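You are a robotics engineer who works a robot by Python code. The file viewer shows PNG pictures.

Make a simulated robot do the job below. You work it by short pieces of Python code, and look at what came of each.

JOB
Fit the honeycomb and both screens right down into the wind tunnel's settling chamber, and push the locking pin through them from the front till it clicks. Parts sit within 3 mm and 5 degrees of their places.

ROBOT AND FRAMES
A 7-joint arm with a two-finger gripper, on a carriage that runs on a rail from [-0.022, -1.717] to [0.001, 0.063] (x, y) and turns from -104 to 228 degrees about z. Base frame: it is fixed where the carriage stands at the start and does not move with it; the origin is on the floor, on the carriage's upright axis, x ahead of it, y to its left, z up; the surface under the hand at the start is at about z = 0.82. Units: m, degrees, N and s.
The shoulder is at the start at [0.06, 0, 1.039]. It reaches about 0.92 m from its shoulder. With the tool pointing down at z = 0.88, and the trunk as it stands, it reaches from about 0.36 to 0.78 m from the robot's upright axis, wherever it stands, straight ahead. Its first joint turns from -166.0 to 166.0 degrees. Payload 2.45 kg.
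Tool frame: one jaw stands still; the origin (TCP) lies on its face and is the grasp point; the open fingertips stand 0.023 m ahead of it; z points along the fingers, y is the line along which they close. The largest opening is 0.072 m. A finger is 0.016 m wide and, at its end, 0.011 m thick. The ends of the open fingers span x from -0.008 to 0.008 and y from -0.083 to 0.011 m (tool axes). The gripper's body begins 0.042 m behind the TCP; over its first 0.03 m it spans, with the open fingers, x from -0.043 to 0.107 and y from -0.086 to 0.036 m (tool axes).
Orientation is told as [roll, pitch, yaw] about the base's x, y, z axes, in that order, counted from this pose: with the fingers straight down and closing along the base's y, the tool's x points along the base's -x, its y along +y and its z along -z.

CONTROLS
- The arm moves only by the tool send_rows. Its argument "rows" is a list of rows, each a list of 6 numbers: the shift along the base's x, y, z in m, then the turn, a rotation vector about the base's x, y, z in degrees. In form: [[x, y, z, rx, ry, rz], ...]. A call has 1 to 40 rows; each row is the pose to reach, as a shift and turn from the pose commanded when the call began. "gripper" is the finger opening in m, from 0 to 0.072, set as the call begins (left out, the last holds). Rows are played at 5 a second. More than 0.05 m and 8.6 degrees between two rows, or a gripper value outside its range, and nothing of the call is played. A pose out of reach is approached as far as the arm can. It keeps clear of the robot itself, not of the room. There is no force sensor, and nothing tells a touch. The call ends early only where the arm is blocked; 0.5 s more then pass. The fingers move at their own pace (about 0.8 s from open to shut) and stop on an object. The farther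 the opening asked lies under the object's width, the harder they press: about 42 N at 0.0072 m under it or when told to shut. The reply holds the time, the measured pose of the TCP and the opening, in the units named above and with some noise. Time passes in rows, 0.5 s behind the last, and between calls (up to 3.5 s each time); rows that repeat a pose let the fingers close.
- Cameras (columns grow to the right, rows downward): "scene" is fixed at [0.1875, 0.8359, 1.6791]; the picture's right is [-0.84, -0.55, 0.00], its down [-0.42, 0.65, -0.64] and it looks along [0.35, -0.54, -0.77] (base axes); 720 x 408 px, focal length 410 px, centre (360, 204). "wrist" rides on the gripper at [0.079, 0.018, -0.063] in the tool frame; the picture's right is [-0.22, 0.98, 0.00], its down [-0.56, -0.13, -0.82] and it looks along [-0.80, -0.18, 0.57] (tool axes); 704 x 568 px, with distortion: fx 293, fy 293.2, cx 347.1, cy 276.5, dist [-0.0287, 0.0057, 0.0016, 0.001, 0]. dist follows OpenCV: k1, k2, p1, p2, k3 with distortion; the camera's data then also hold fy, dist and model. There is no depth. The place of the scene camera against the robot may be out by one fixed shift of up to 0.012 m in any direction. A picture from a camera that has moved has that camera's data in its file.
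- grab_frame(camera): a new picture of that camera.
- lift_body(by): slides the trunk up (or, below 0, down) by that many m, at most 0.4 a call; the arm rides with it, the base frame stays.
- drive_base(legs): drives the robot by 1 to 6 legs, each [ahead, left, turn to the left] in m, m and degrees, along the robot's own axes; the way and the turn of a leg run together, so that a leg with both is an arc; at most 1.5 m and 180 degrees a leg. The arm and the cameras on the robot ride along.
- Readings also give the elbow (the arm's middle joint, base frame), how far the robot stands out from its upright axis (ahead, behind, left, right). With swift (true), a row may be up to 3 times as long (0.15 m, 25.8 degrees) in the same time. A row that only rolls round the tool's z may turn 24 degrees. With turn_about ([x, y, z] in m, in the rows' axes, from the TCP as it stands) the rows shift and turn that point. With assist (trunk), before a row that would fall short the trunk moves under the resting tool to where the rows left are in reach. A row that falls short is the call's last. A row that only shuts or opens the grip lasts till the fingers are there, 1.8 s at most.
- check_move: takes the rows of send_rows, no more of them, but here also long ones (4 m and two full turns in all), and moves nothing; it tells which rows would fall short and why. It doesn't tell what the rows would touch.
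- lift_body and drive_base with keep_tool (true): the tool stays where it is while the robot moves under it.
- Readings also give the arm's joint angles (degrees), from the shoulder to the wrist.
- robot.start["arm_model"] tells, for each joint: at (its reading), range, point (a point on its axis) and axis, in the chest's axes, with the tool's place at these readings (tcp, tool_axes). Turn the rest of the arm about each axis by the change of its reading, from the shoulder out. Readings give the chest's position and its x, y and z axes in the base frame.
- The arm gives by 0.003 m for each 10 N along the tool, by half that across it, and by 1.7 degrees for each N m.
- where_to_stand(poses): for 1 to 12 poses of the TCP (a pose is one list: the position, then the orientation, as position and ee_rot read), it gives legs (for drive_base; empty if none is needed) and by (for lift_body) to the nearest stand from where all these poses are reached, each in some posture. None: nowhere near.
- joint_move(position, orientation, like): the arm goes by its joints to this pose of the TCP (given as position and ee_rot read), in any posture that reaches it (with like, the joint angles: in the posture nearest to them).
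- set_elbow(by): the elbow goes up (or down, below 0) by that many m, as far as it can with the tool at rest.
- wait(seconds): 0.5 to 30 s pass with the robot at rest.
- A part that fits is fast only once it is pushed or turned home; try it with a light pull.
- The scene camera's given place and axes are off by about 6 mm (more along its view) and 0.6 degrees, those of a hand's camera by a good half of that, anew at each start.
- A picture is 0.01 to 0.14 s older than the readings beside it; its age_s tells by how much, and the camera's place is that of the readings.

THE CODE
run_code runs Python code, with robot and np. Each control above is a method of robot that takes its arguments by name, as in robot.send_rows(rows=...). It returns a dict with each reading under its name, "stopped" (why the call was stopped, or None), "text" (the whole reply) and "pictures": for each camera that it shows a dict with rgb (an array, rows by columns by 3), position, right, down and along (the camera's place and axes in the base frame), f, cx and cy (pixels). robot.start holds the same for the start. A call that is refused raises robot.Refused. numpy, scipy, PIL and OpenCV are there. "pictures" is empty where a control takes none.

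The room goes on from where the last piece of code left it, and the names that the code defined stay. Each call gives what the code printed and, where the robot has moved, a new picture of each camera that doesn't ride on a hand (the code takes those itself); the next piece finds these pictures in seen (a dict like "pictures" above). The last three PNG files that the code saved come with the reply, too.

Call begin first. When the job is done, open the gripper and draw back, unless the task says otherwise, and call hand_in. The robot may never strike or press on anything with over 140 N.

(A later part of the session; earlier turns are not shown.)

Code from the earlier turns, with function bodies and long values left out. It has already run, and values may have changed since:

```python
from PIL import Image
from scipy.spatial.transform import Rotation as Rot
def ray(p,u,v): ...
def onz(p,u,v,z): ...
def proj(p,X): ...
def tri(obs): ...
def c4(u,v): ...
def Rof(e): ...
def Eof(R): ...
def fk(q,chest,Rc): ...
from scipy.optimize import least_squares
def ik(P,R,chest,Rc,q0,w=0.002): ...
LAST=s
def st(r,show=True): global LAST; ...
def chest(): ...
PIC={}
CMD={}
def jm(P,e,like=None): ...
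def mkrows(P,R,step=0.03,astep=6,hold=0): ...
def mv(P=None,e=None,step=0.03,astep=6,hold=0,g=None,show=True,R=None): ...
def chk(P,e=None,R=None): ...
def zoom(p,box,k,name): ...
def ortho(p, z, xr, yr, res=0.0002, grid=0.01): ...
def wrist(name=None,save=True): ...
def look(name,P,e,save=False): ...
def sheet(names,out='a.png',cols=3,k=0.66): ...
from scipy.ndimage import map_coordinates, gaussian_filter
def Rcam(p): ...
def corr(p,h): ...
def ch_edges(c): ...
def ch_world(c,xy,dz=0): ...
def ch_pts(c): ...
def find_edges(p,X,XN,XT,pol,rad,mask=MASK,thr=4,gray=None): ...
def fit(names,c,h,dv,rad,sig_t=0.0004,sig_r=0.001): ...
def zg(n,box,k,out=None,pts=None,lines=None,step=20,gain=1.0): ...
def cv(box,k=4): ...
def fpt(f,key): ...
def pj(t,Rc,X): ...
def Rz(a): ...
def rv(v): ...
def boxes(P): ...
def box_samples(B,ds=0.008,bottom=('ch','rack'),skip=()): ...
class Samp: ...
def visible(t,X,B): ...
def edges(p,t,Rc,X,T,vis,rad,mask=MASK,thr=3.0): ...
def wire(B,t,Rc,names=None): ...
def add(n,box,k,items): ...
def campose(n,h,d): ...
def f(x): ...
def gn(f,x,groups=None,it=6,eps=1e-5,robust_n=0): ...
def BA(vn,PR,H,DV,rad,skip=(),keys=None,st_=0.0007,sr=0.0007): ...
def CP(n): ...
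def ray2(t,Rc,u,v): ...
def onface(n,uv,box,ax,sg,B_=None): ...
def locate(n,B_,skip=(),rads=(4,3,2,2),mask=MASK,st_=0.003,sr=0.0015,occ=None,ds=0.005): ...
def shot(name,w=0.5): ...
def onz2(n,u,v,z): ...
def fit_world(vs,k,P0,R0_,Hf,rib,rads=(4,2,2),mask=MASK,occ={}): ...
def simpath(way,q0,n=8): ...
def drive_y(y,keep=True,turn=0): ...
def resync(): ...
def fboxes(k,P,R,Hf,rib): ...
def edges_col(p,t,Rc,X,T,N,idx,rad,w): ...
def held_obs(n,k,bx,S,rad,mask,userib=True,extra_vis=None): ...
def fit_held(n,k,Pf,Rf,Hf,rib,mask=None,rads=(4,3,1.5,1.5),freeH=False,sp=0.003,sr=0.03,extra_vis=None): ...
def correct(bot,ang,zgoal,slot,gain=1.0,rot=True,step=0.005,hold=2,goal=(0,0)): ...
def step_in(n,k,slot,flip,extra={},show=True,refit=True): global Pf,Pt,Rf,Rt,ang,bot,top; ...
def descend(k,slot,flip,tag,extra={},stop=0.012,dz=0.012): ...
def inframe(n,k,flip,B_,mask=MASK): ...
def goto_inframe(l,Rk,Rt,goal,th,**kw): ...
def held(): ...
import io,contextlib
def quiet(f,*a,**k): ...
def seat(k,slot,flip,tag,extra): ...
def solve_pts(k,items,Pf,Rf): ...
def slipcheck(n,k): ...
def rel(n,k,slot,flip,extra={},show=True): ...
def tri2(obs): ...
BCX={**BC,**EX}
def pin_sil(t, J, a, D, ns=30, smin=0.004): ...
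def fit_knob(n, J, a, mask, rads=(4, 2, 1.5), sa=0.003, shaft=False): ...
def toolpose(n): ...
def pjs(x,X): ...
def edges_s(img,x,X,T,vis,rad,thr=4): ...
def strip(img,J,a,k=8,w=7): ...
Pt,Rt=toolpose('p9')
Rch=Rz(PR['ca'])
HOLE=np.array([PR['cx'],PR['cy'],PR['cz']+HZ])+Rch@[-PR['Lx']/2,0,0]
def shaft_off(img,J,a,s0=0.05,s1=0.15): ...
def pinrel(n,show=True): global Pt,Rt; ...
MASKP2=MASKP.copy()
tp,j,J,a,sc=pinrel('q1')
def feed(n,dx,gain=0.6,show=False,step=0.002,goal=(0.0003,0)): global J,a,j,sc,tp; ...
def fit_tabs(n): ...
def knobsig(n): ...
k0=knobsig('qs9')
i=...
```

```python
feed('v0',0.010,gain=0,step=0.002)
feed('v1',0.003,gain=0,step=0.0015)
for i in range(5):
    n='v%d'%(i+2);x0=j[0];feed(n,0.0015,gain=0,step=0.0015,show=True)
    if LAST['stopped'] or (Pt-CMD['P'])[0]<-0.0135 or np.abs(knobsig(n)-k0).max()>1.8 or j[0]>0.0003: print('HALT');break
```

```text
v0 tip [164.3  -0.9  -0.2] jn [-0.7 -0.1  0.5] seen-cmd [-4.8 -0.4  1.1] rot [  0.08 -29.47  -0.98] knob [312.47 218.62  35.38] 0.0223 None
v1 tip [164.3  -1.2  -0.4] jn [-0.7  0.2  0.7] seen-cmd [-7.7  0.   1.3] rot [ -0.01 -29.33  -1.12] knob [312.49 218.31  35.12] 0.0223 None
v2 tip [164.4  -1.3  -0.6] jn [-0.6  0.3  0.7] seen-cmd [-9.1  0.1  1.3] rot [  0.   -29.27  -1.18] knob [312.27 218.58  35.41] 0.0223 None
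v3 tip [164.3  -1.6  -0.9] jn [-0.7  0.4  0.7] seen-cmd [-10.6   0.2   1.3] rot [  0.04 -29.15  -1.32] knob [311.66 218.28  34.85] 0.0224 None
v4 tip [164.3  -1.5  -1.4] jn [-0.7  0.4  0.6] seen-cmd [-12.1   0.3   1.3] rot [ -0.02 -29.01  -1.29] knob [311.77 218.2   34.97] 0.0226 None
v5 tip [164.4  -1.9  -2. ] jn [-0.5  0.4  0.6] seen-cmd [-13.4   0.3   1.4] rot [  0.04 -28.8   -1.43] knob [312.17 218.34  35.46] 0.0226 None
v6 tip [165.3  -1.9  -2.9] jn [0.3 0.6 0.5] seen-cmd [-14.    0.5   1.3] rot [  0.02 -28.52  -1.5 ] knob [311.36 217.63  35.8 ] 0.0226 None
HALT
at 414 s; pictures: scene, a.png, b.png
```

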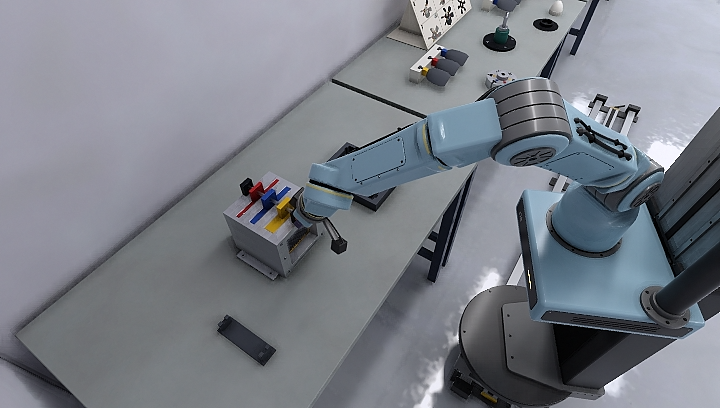

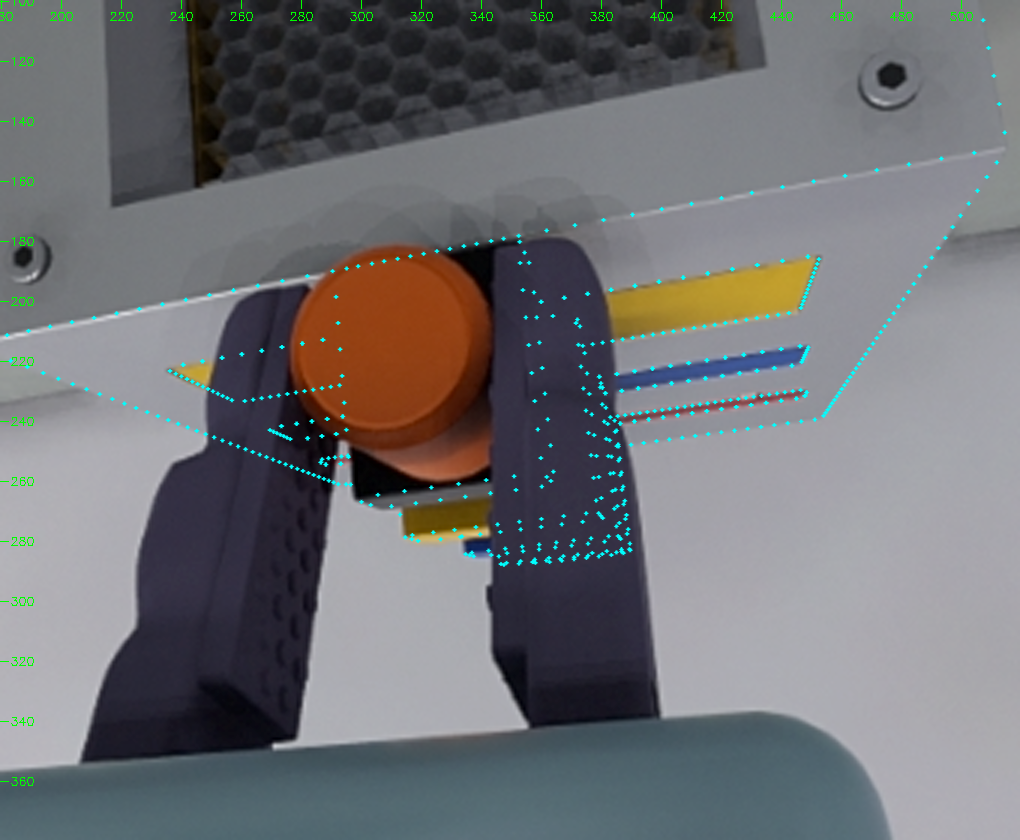

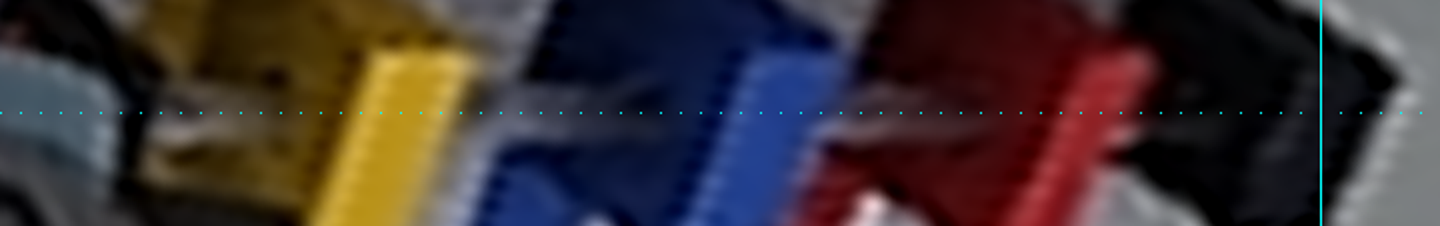

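```python
feed('v7',-0.0115,gain=0,step=0.003)
mv(hold=4,g=0.045,show=False)
mv(CMD['P']+[0,0.005,0],show=False)
mv(CMD['P']+[-0.03,0,0.03],step=0.012,g=0.072)
mv([0.53,0.46,1.08],step=0.02)
mv([0.56,0.44,1.08],[0,10,90])
mv([0.575,0.425,1.07],[0,35,179.4])
look('i1',[0.572,0.425,1.035],[0,38,179.4])
look('i2',[0.715,0.425,1.05],[0,38,179.4])
for n in('i1','i2'): locate(n,BCX,st_=0.001,sr=0.0006)
zg('i1',(120,60,400,300),4,'a.png',gain=1.3);zg('i2',(120,60,400,300),4,'b.png',gain=1.3);
```

```text
v7 tip [165.3  -0.8  -1.5] jn [ 0.4 -0.1 -0.2] seen-cmd [-2.7 -0.5  0.5] rot [  0.13 -29.24  -0.93] knob [311.69 217.72  35.97] 0.0226 None
t 419.3 pos [0.5419, 0.4727, 1.0219] rot [-0.1, -29.8, -0.9] g 0.0716 q [-41.1, 44.7, -34.3, 92.7, -2.3, 30.2, 33.6] stop None
   err mm [-0.1  0.6 -0.4] deg [ 0.13  0.05 -0.18]
t 420.6 pos [0.5299, 0.4605, 1.0773] rot [-0.1, -29.8, -0.8] g 0.0716 q [-43.2, 38.4, -36.7, 93.9, -5.8, 35.8, 31.5] stop None
   err mm [-0.1  0.5 -2.7] deg [ 0.13  0.05 -0.08]
t 424.4 pos [0.559, 0.4396, 1.0794] rot [0.4, 9.9, 90.1] g 0.0716 q [-13.4, 46.2, -2.1, 65.0, -32.8, 89.6, -77.7] stop None
   err mm [-1.  -0.4 -0.6] deg [0.1  0.39 0.03]
t 428.0 pos [0.5742, 0.4245, 1.0696] rot [0.3, 34.9, 179.1] g 0.0716 q [-13.1, 35.0, 1.9, 94.8, -57.7, 36.4, -111.2] stop None
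   err mm [-0.8 -0.5 -0.4] deg [-0.24  0.1  -0.47]
t 429.0 pos [0.5717, 0.4247, 1.0335] rot [0.0, 38.0, 179.1] g 0.0716 q [-18.8, 37.6, -5.4, 98.7, -65.0, 28.5, -96.4] stop None
   err mm [-0.3 -0.3 -1.5] deg [ 0.  -0.  -0.3]
t 431.2 pos [0.7156, 0.4241, 1.0497] rot [0.0, 37.9, 179.0] g 0.0716 q [-3.2, 51.4, 7.1, 66.5, -55.1, 42.5, -128.8] stop None
   err mm [ 0.6 -0.9 -0.3] deg [ 0.   0.1 -0.4]
i1 n 281 med 0.23 d [ 1.4 -0.4 -0.3] [ 0.03  0.06 -0.05] TCP seen [0.5706 0.4261 1.0354] [  0.03  37.84 179.17] seen-cmd [-1.4  1.1  0.4]
i2 n 225 med 0.19 d [0.2 1.3 0.1] [ 0.   -0.02 -0.01] TCP seen [0.7132 0.4251 1.0511] [ -0.12  38.05 179.07] seen-cmd [-1.8  0.1  1.1]
at 432 s; pictures: scene, a.png, b.png
```

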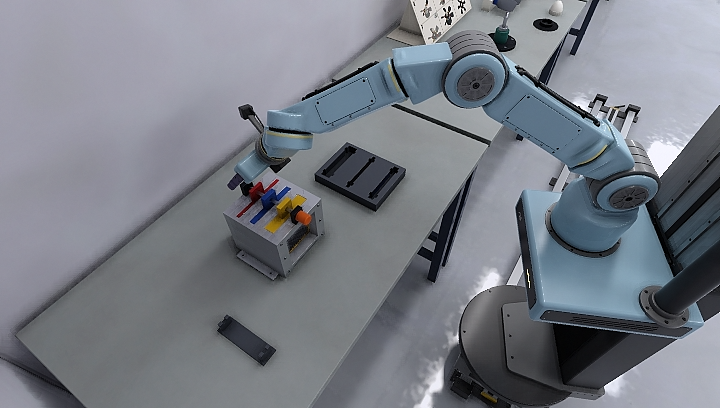

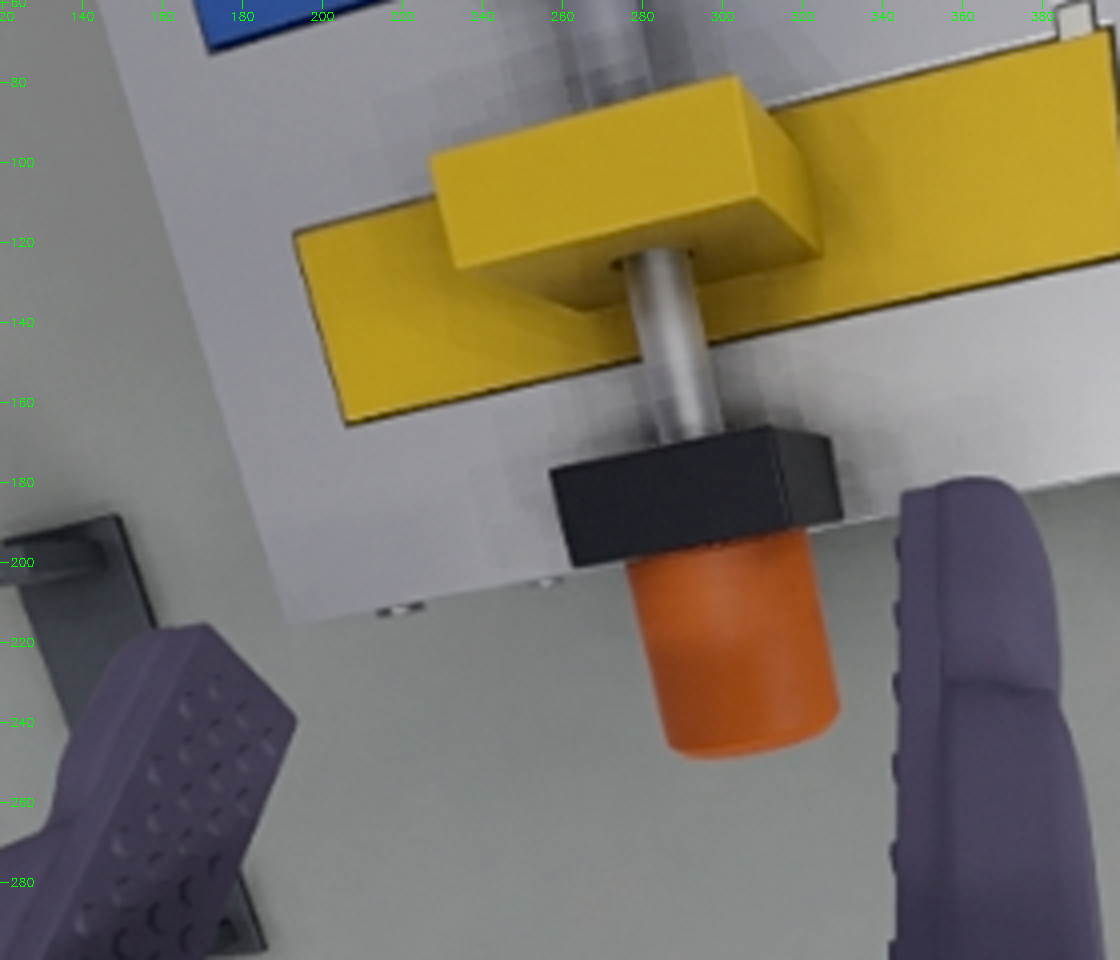

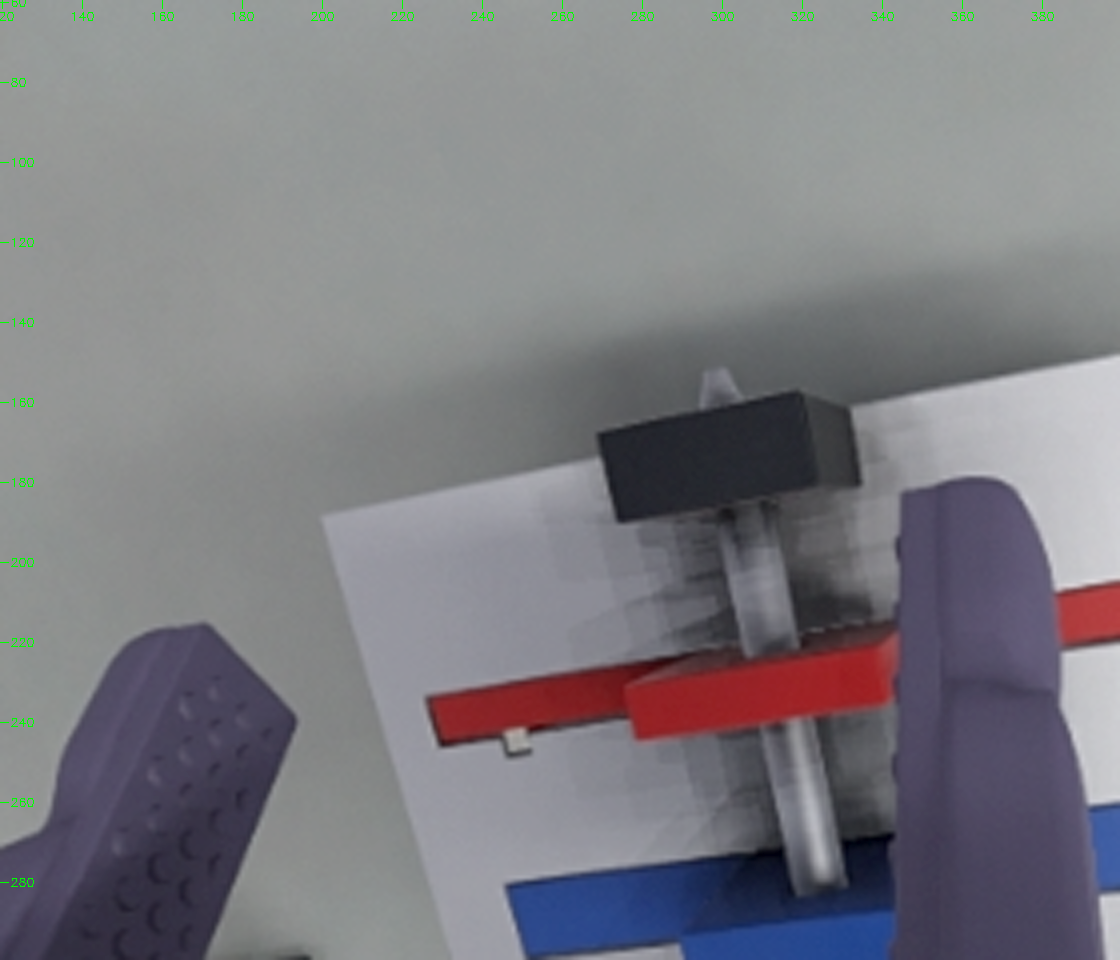

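```python
look('i3',[0.568,0.43,1.03],[0,38,179.4])
look('i4',[0.555,0.43,1.03],[0,38,179.4])
ims=[]
for n in('i3','i4'): locate(n,BCX,st_=0.001,sr=0.0006)
for n in('i1','i3','i4'):
    t,Rc=CP(n);print(n,(Rch.T@(t-HOLE)*1000).round(1))
    u=pj(t,Rc,HOLE[None]+[-0.008,0,0.01])[0].astype(int)
    ph=np.linspace(0,np.pi,15);ring=np.array([HOLE+Rch@[x_,0.012*np.cos(p_),0.012*np.sin(p_)] for x_ in(0,-0.0225) for p_ in ph])
    ims.append(zg(n,(u[0]-45,u[1]-50,u[0]+45,u[1]+55),5,gain=1.4,pts=pj(t,Rc,ring)));ims.append(zg(n,(u[0]-45,u[1]-50,u[0]+45,u[1]+55),5,gain=1.4))
Image.fromarray(np.vstack([np.hstack(ims[0::2]),np.hstack(ims[1::2])])).save('a.png')
t,d=ray2(*CP('i2'),*cv((120,60),4)(715,369));X=t+d*(HOLE[2]-t[2])/d[2];print('tip',(Rch.T@(X-HOLE)*1000).round(1))
```

```text
t 433.1 pos [0.5678, 0.4308, 1.0302] rot [-0.1, 38.0, 179.1] g 0.0716 q [-19.9, 37.8, -5.9, 98.9, -65.5, 28.5, -95.0] stop None
   err mm [-0.2  0.8  0.2] deg [ 0.08 -0.   -0.24]
t 434.4 pos [0.5562, 0.4295, 1.0305] rot [0.0, 38.0, 179.1] g 0.0716 q [-21.4, 37.0, -6.8, 100.8, -66.5, 28.1, -92.8] stop None
   err mm [ 1.2 -0.5  0.5] deg [ 0.  -0.  -0.3]
i3 n 230 med 0.22 d [ 0.4 -1.   0.9] [ 0.04 -0.    0.01] TCP seen [0.5659 0.4315 1.032 ] [ -0.02  37.95 179.08] seen-cmd [-2.1  1.5  2. ]
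i4 n 227 med 0.21 d [1.1 0.1 0.2] [ 0.05  0.02 -0.05] TCP seen [0.5542 0.4315 1.0316] [ -0.04  37.94 179.12] seen-cmd [-0.8  1.5  1.6]
i1 [ -0.8 -46.4 150.9]
i3 [ -5.8 -41.2 147.5]
i4 [-17.4 -41.3 147.1]
tip [165.5   0.1   0. ]
at 435 s; pictures: scene, a.png
```

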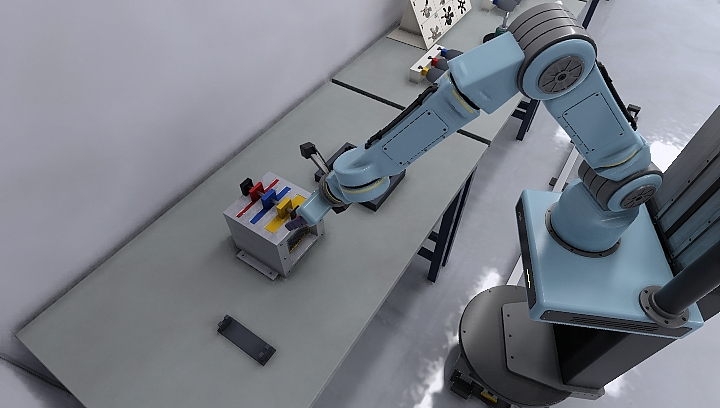

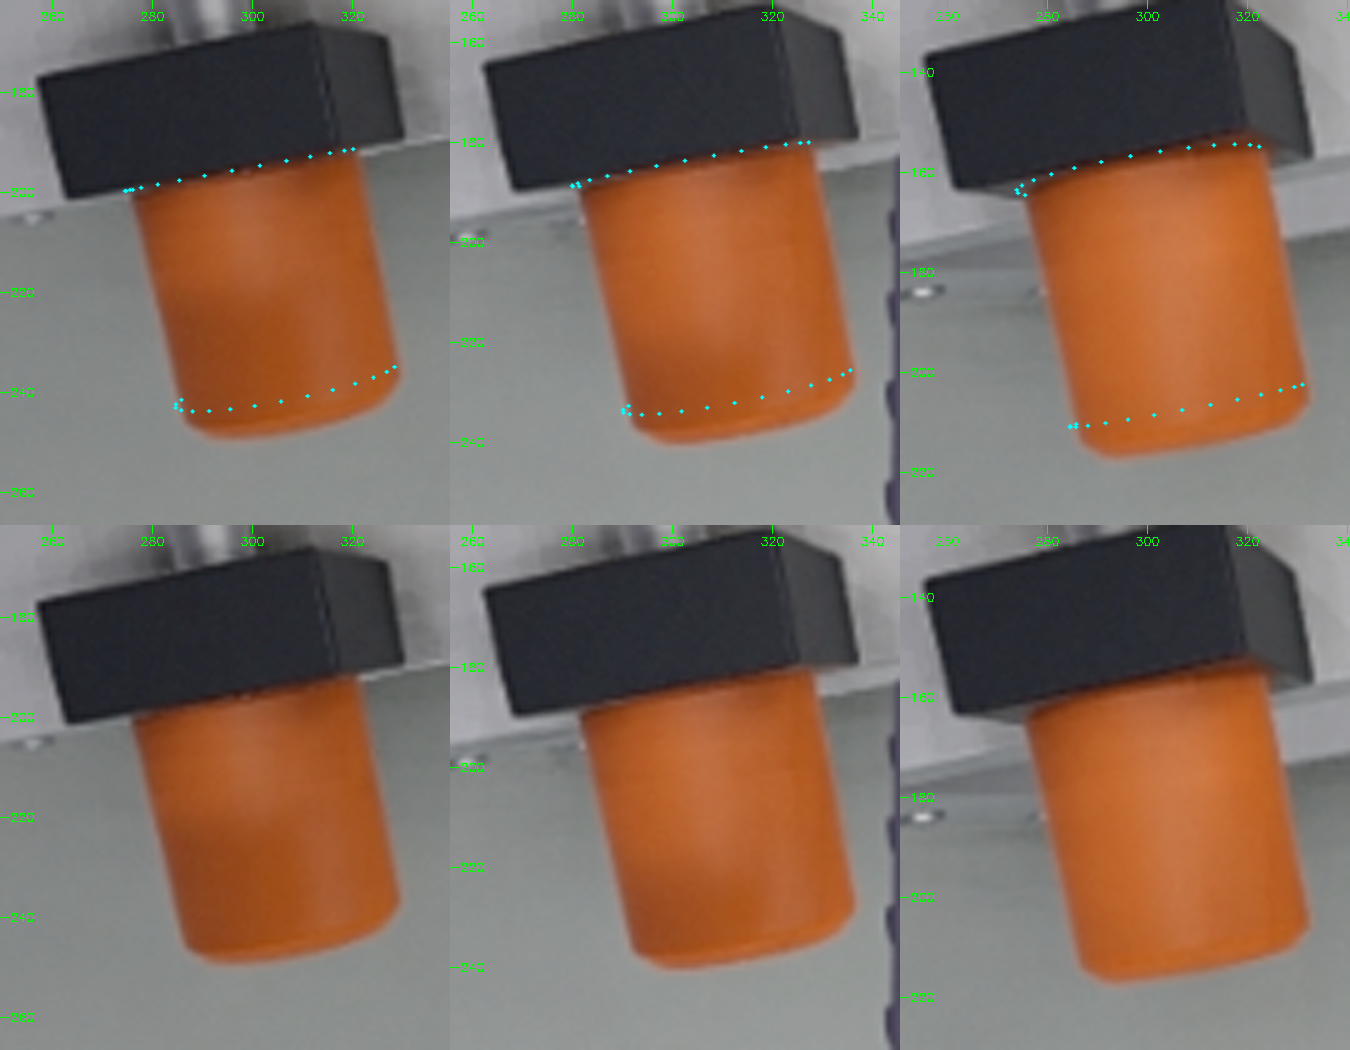

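```python
RK=Rof([0,45,179.55])
goal=HOLE+Rch@[-0.0252,-0.0112,0.007]
off=np.array([-0.0013,0.0012,0.0012])
mv(goal-off+[-0.004,-0.004,0.03],R=RK,step=0.012)
mv(goal-off+[0,-0.003,0],step=0.008,hold=2)
shot('k1');Pt,Rt=locate('k1',BCX,st_=0.0015,sr=0.0006);print((Rch.T@(Pt-goal)*1000).round(1))
zg('k1',(120,60,440,320),3,'a.png',gain=1.3,pts=wire(BCX,*CP('k1'))[::2]);
```

```text
t 435.8 pos [0.5613, 0.4386, 1.017] rot [0.1, 45.3, 179.1] g 0.0716 q [-31.9, 40.9, -19.7, 102.2, -80.2, 22.2, -70.8] stop None
   err mm [-0.5 -0.6 -0.3] deg [-0.07 -0.3  -0.52]
t 437.0 pos [0.5651, 0.4392, 0.9878] rot [0.1, 45.3, 179.1] g 0.0716 q [-34.3, 45.3, -23.7, 102.1, -85.0, 18.0, -61.0] stop None
   err mm [-0.7 -1.   0.5] deg [-0.07 -0.3  -0.52]
k1 n 194 med 0.15 d [ 0.4 -0.8  0.5] [ 0.03 -0.02 -0.02] TCP seen [0.5639 0.4402 0.9878] [  0.07  45.26 179.09] seen-cmd [-1.8  0.   0.5]
[-0.5 -4.2 -0.7]
at 438 s; pictures: scene, a.png
```

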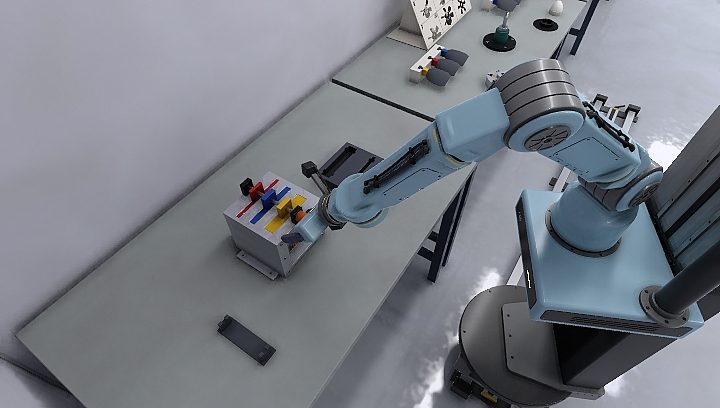

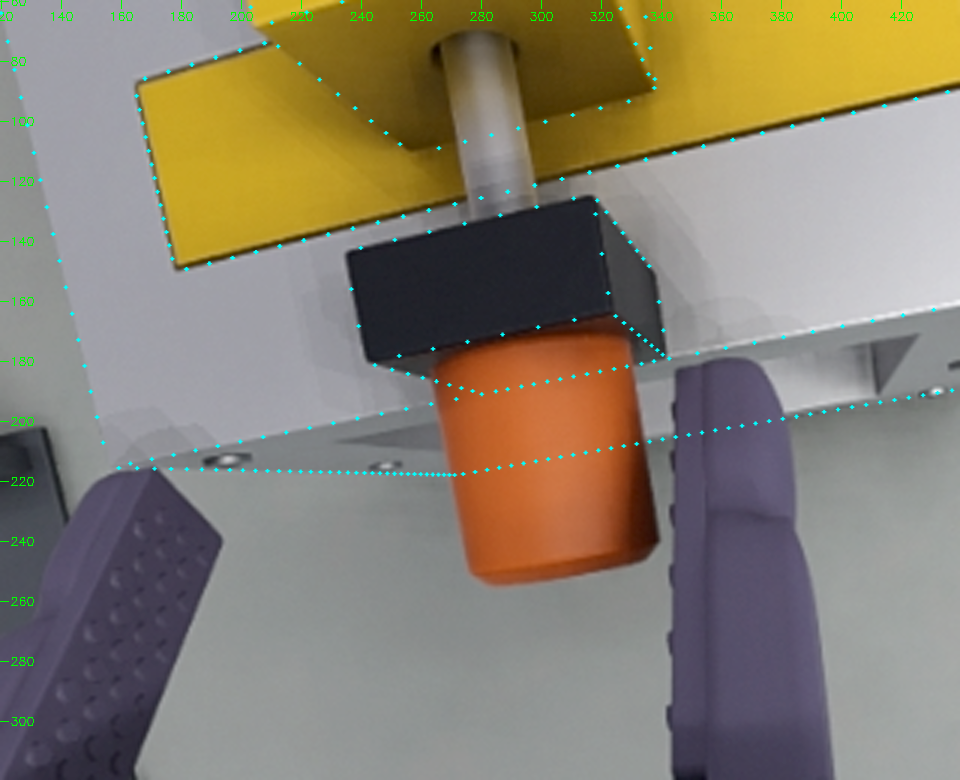

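```python
mv(CMD['P']+[0,0.004,0.0003],R=rv(np.radians([0,0.25,0.25]))@CMD['R'],hold=3,g=0.03)
mv(hold=5,g=0.0)
def kstate(n):
    shot(n);b=io.StringIO()
    with contextlib.redirect_stdout(b): P_,R_=locate(n,BCX,mask=MASKP2,st_=0.0015,sr=0.0006,rads=(4,2,1.5))
    return P_,R_
P0,R0k=kstate('k2');C0=CMD['P'].copy();print((Rch.T@(P0-goal)*1000).round(1),(P0-C0)*1000)
for i in range(6):
    mv(CMD['P']+Rch@[-0.001,0,0],step=0.001,hold=1,show=False)
    P_,R_=kstate('k3%d'%i);d=Rch.T@(P_-P0)*1000
    print('asked',round((CMD['P']-C0)[0]*1000,1),'moved',d.round(2),Rot.from_matrix(R_@R0k.T).as_rotvec(degrees=True).round(2))
    if d[0]<-0.8: print('slides');break
Image.fromarray(np.hstack([zg(n,(220,110,400,280),3,gain=1.3) for n in('k2','k3%d'%i)])).save('a.png')
```

```text
t 438.5 pos [0.5644, 0.4445, 0.9872] rot [0.2, 44.8, 179.5] g 0.0299 q [-33.6, 45.1, -22.4, 101.5, -83.4, 18.6, -63.6] stop None
   err mm [-1.4  0.3 -0.4] deg [-0.14 -0.05 -0.44]
t 440.3 pos [0.5643, 0.4449, 0.9871] rot [0.2, 44.8, 179.6] g 0.0223 q [-33.6, 45.1, -22.4, 101.5, -83.5, 18.5, -63.5] stop None
   err mm [-1.5  0.7 -0.5] deg [-0.14 -0.05 -0.34]
[-1.1  0.  -0.6] [-2.3572  0.2592  0.3206]
asked -1.0 moved [ 0.01 -0.03  0.01] [0.   0.01 0.01]
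asked -2.0 moved [-0.01  0.05 -0.06] [-0.   -0.03 -0.03]
asked -3.0 moved [-0.02 -0.05 -0.14] [ 0.05 -0.07  0.01]
asked -4.0 moved [-0.03 -0.15 -0.26] [ 0.06 -0.12  0.05]
asked -5.0 moved [-0.04 -0.15 -0.28] [ 0.06 -0.14  0.04]
asked -6.0 moved [-1.13 -0.04 -0.35] [-0.03 -0.17 -0.01]
slides
at 447 s; pictures: scene, a.png
```

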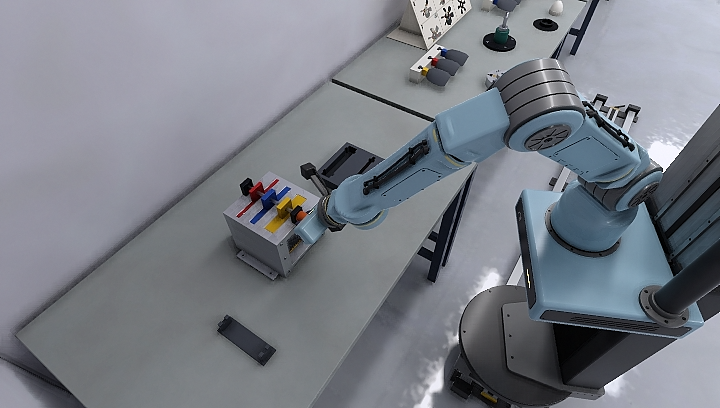

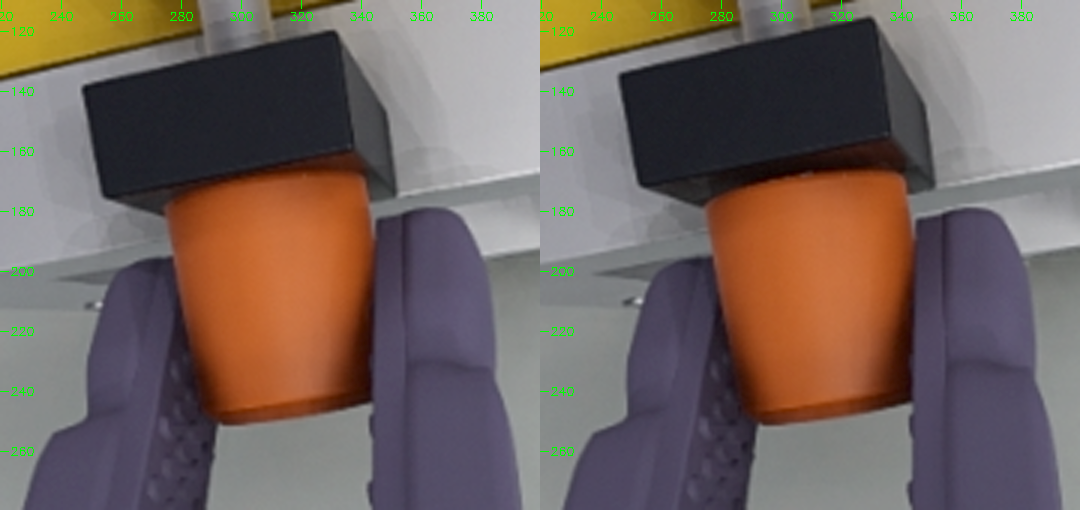

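```python
mv(C0+Rch@[0.005,0,0],step=0.002,hold=1,show=False);P_,R_=kstate('k4');print((Rch.T@(P_-P0)*1000).round(2))
mv(C0+Rch@[0.009,0,0],step=0.002,hold=3,show=False);P_,R_=kstate('k5');print((Rch.T@(P_-P0)*1000).round(2))
mv(C0+Rch@[0.0005,0,0],step=0.002,hold=1,show=False);P_,R_=kstate('k6');print((Rch.T@(P_-P0)*1000).round(2))
mv(hold=4,g=0.045,show=False)
mv(CMD['P']+[0,-0.005,0],show=False)
mv(CMD['P']+[-0.012,0,0.045],step=0.01,g=0.072)
look('z1',[0.568,0.43,1.035],[0,38,179.4])
look('z2',[0.665,0.41,1.08],[0,35,179.4])
for n in('z1','z2'): locate(n,BCX,st_=0.001,sr=0.0006)
t,Rc=CP('z1');u=pj(t,Rc,HOLE[None]+[-0.008,0,0.01])[0].astype(int)
ring=np.array([HOLE+Rch@[0,0.012*np.cos(p_),0.012*np.sin(p_)] for p_ in np.linspace(0,np.pi,15)])
zg('z1',(u[0]-70,u[1]-70,u[0]+70,u[1]+60),6,'a.png',gain=1.4,pts=pj(t,Rc,ring))
zg('z2',(140,10,460,345),3,'b.png',gain=1.2)
fit_tabs('z2')
```

```text
[0.09 0.54 0.39]
[0.21 0.59 0.51]
[0.21 0.4  0.37]
t 455.5 pos [0.5522, 0.4404, 1.033] rot [0.1, 44.5, 179.7] g 0.0718 q [-31.3, 38.6, -18.0, 102.8, -77.1, 23.5, -75.9] stop None
   err mm [-2.1  1.2  0.4] deg [-0.07  0.25 -0.17]
t 456.6 pos [0.5687, 0.431, 1.0347] rot [-0.2, 38.0, 179.0] g 0.0718 q [-20.1, 37.6, -6.3, 98.8, -64.2, 28.5, -96.2] stop None
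   err mm [ 0.7  1.  -0.3] deg [ 0.16 -0.   -0.28]
t 458.4 pos [0.6658, 0.4102, 1.0788] rot [0.0, 34.8, 179.1] g 0.0718 q [-3.6, 42.8, 7.2, 77.8, -52.6, 42.5, -128.4] stop None
   err mm [ 0.8  0.2 -1.2] deg [ 0.   0.2 -0.3]
z1 n 249 med 0.22 d [ 1.1 -0.6 -0.3] [ 0.02 -0.04 -0.  ] TCP seen [0.5661 0.4306 1.0358] [ -0.17  37.85 178.98] seen-cmd [-1.9  0.6  0.8]
z2 n 348 med 0.17 d [-0.3 -1.5 -0. ] [-0.04 -0.05 -0.03] TCP seen [0.6632 0.4101 1.0803] [  0.08  34.91 179.05] seen-cmd [-1.8  0.1  0.3]
z2 ytab [-0.01  0.15  0.1 ] 88
z2 btab [ 0.38 -0.21  0.34] 75
z2 rtab [ 0.36 -0.24 -0.06] 83
at 459 s; pictures: scene, a.png, b.png
```

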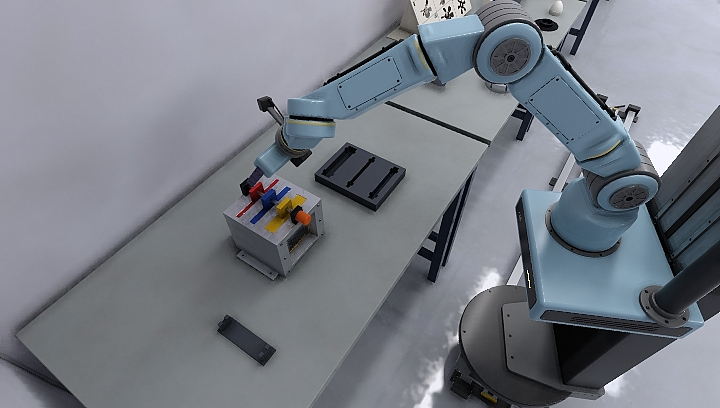

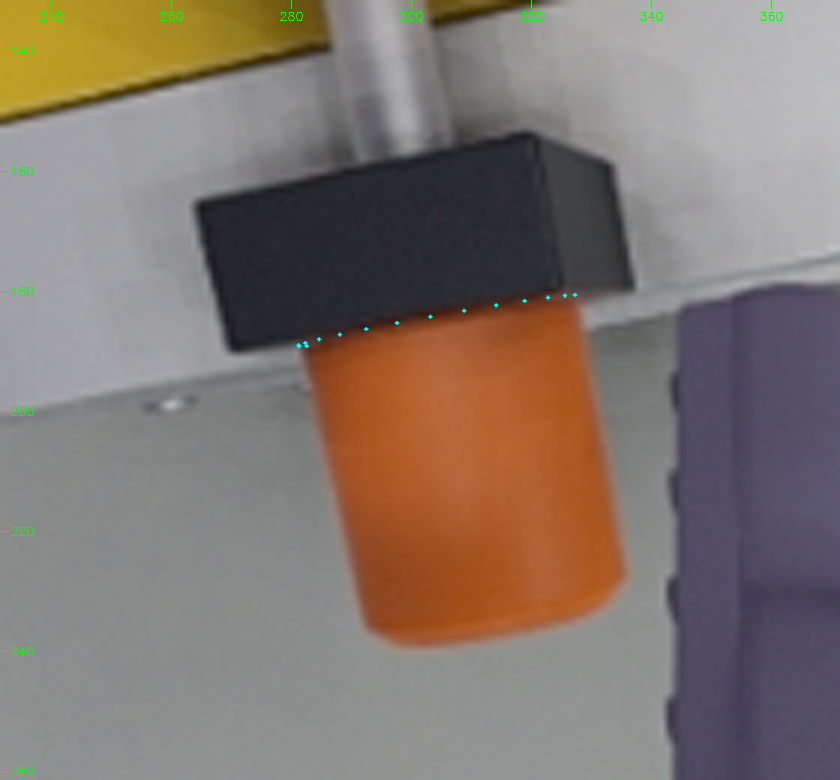

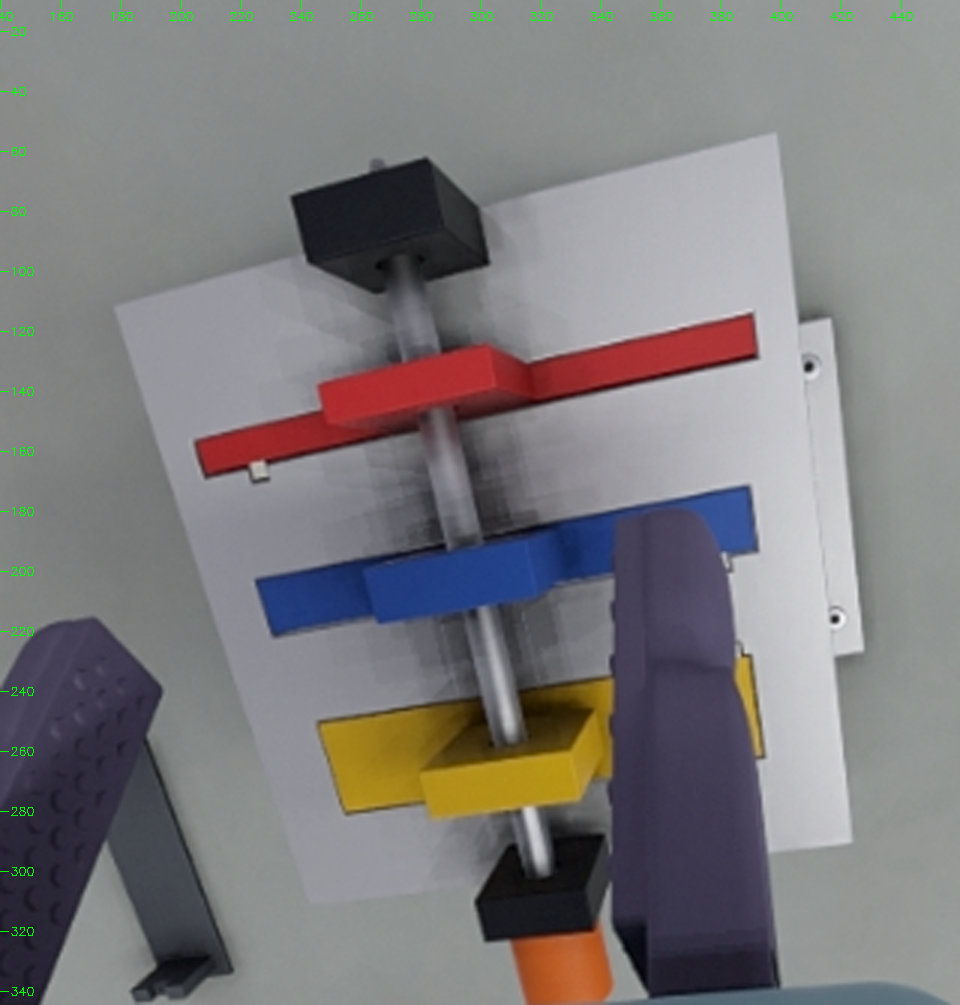

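```python
mv([0.55,0.33,1.18],[0,25,170],step=0.025)
mv([0.46,0.18,1.20],[0,5,90],step=0.025)
st(robot.wait(seconds=3))
sc=robot.grab_frame(camera='scene')['pictures']['scene']['rgb']
Image.fromarray(sc).crop((200,130,420,380)).resize((880,1000),Image.LANCZOS).save('a.png')
```

```text
t 460.8 pos [0.5506, 0.3303, 1.1794] rot [0.0, 24.9, 169.9] g 0.0718 q [1.9, 21.6, 11.5, 94.4, -43.5, 57.2, -136.1] stop None
   err mm [ 0.6  0.3 -0.6] deg [ 0.02  0.1  -0.1 ]
t 464.2 pos [0.4606, 0.18, 1.1995] rot [0.0, 5.1, 89.9] g 0.0718 q [8.7, 10.1, -1.3, 104.2, -27.6, 79.4, -95.4] stop None
   err mm [ 0.6  0.  -0.5] deg [-0.1  0.  -0.1]
t 467.2 pos [0.4611, 0.1799, 1.1993] rot [0.1, 5.1, 89.9] g 0.0718 q [8.7, 10.1, -1.3, 104.2, -27.6, 79.4, -95.4] stop None
at 467 s; pictures: scene, a.png
```

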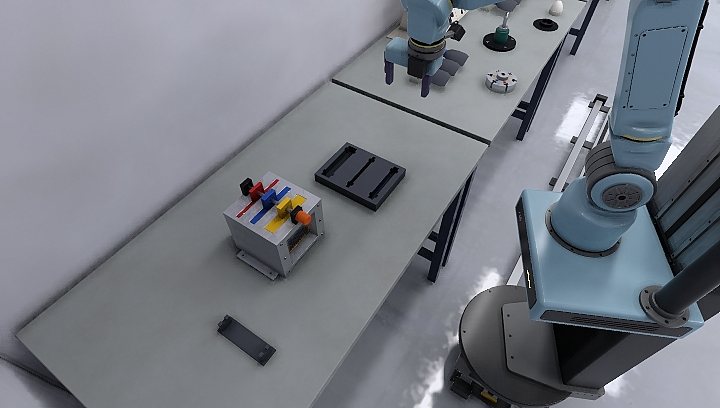

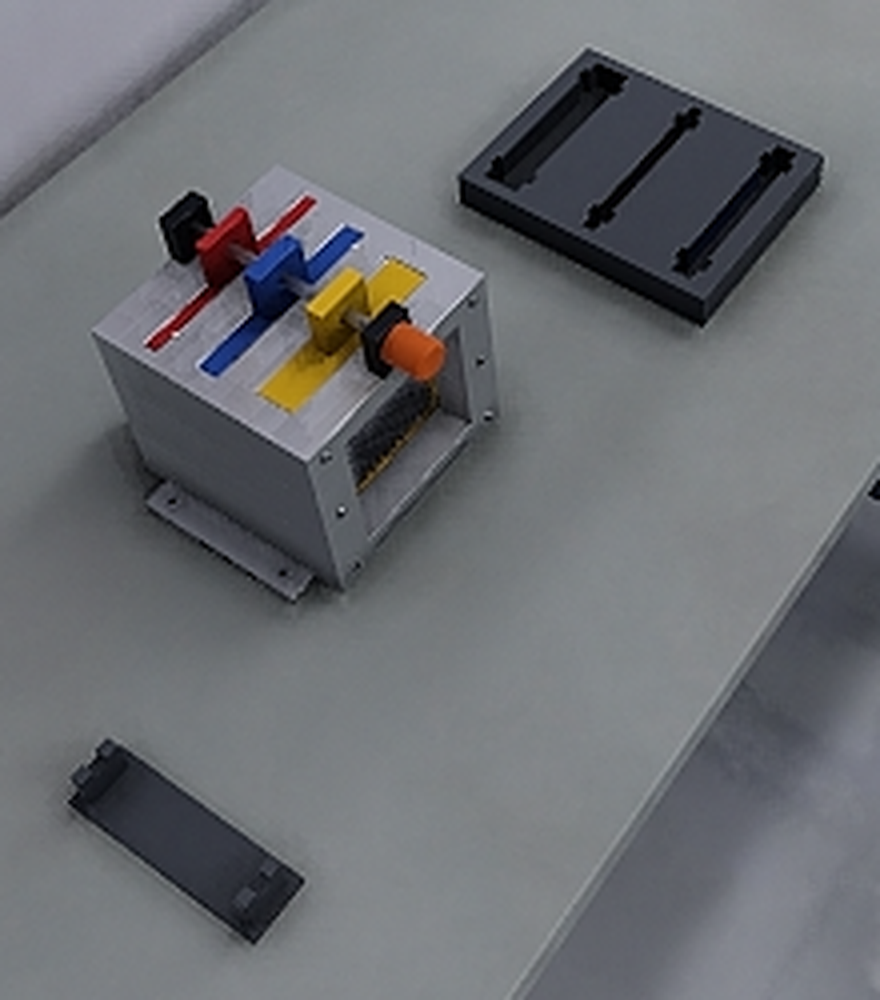

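Request:
hand_in()

```text
Handed in.
```

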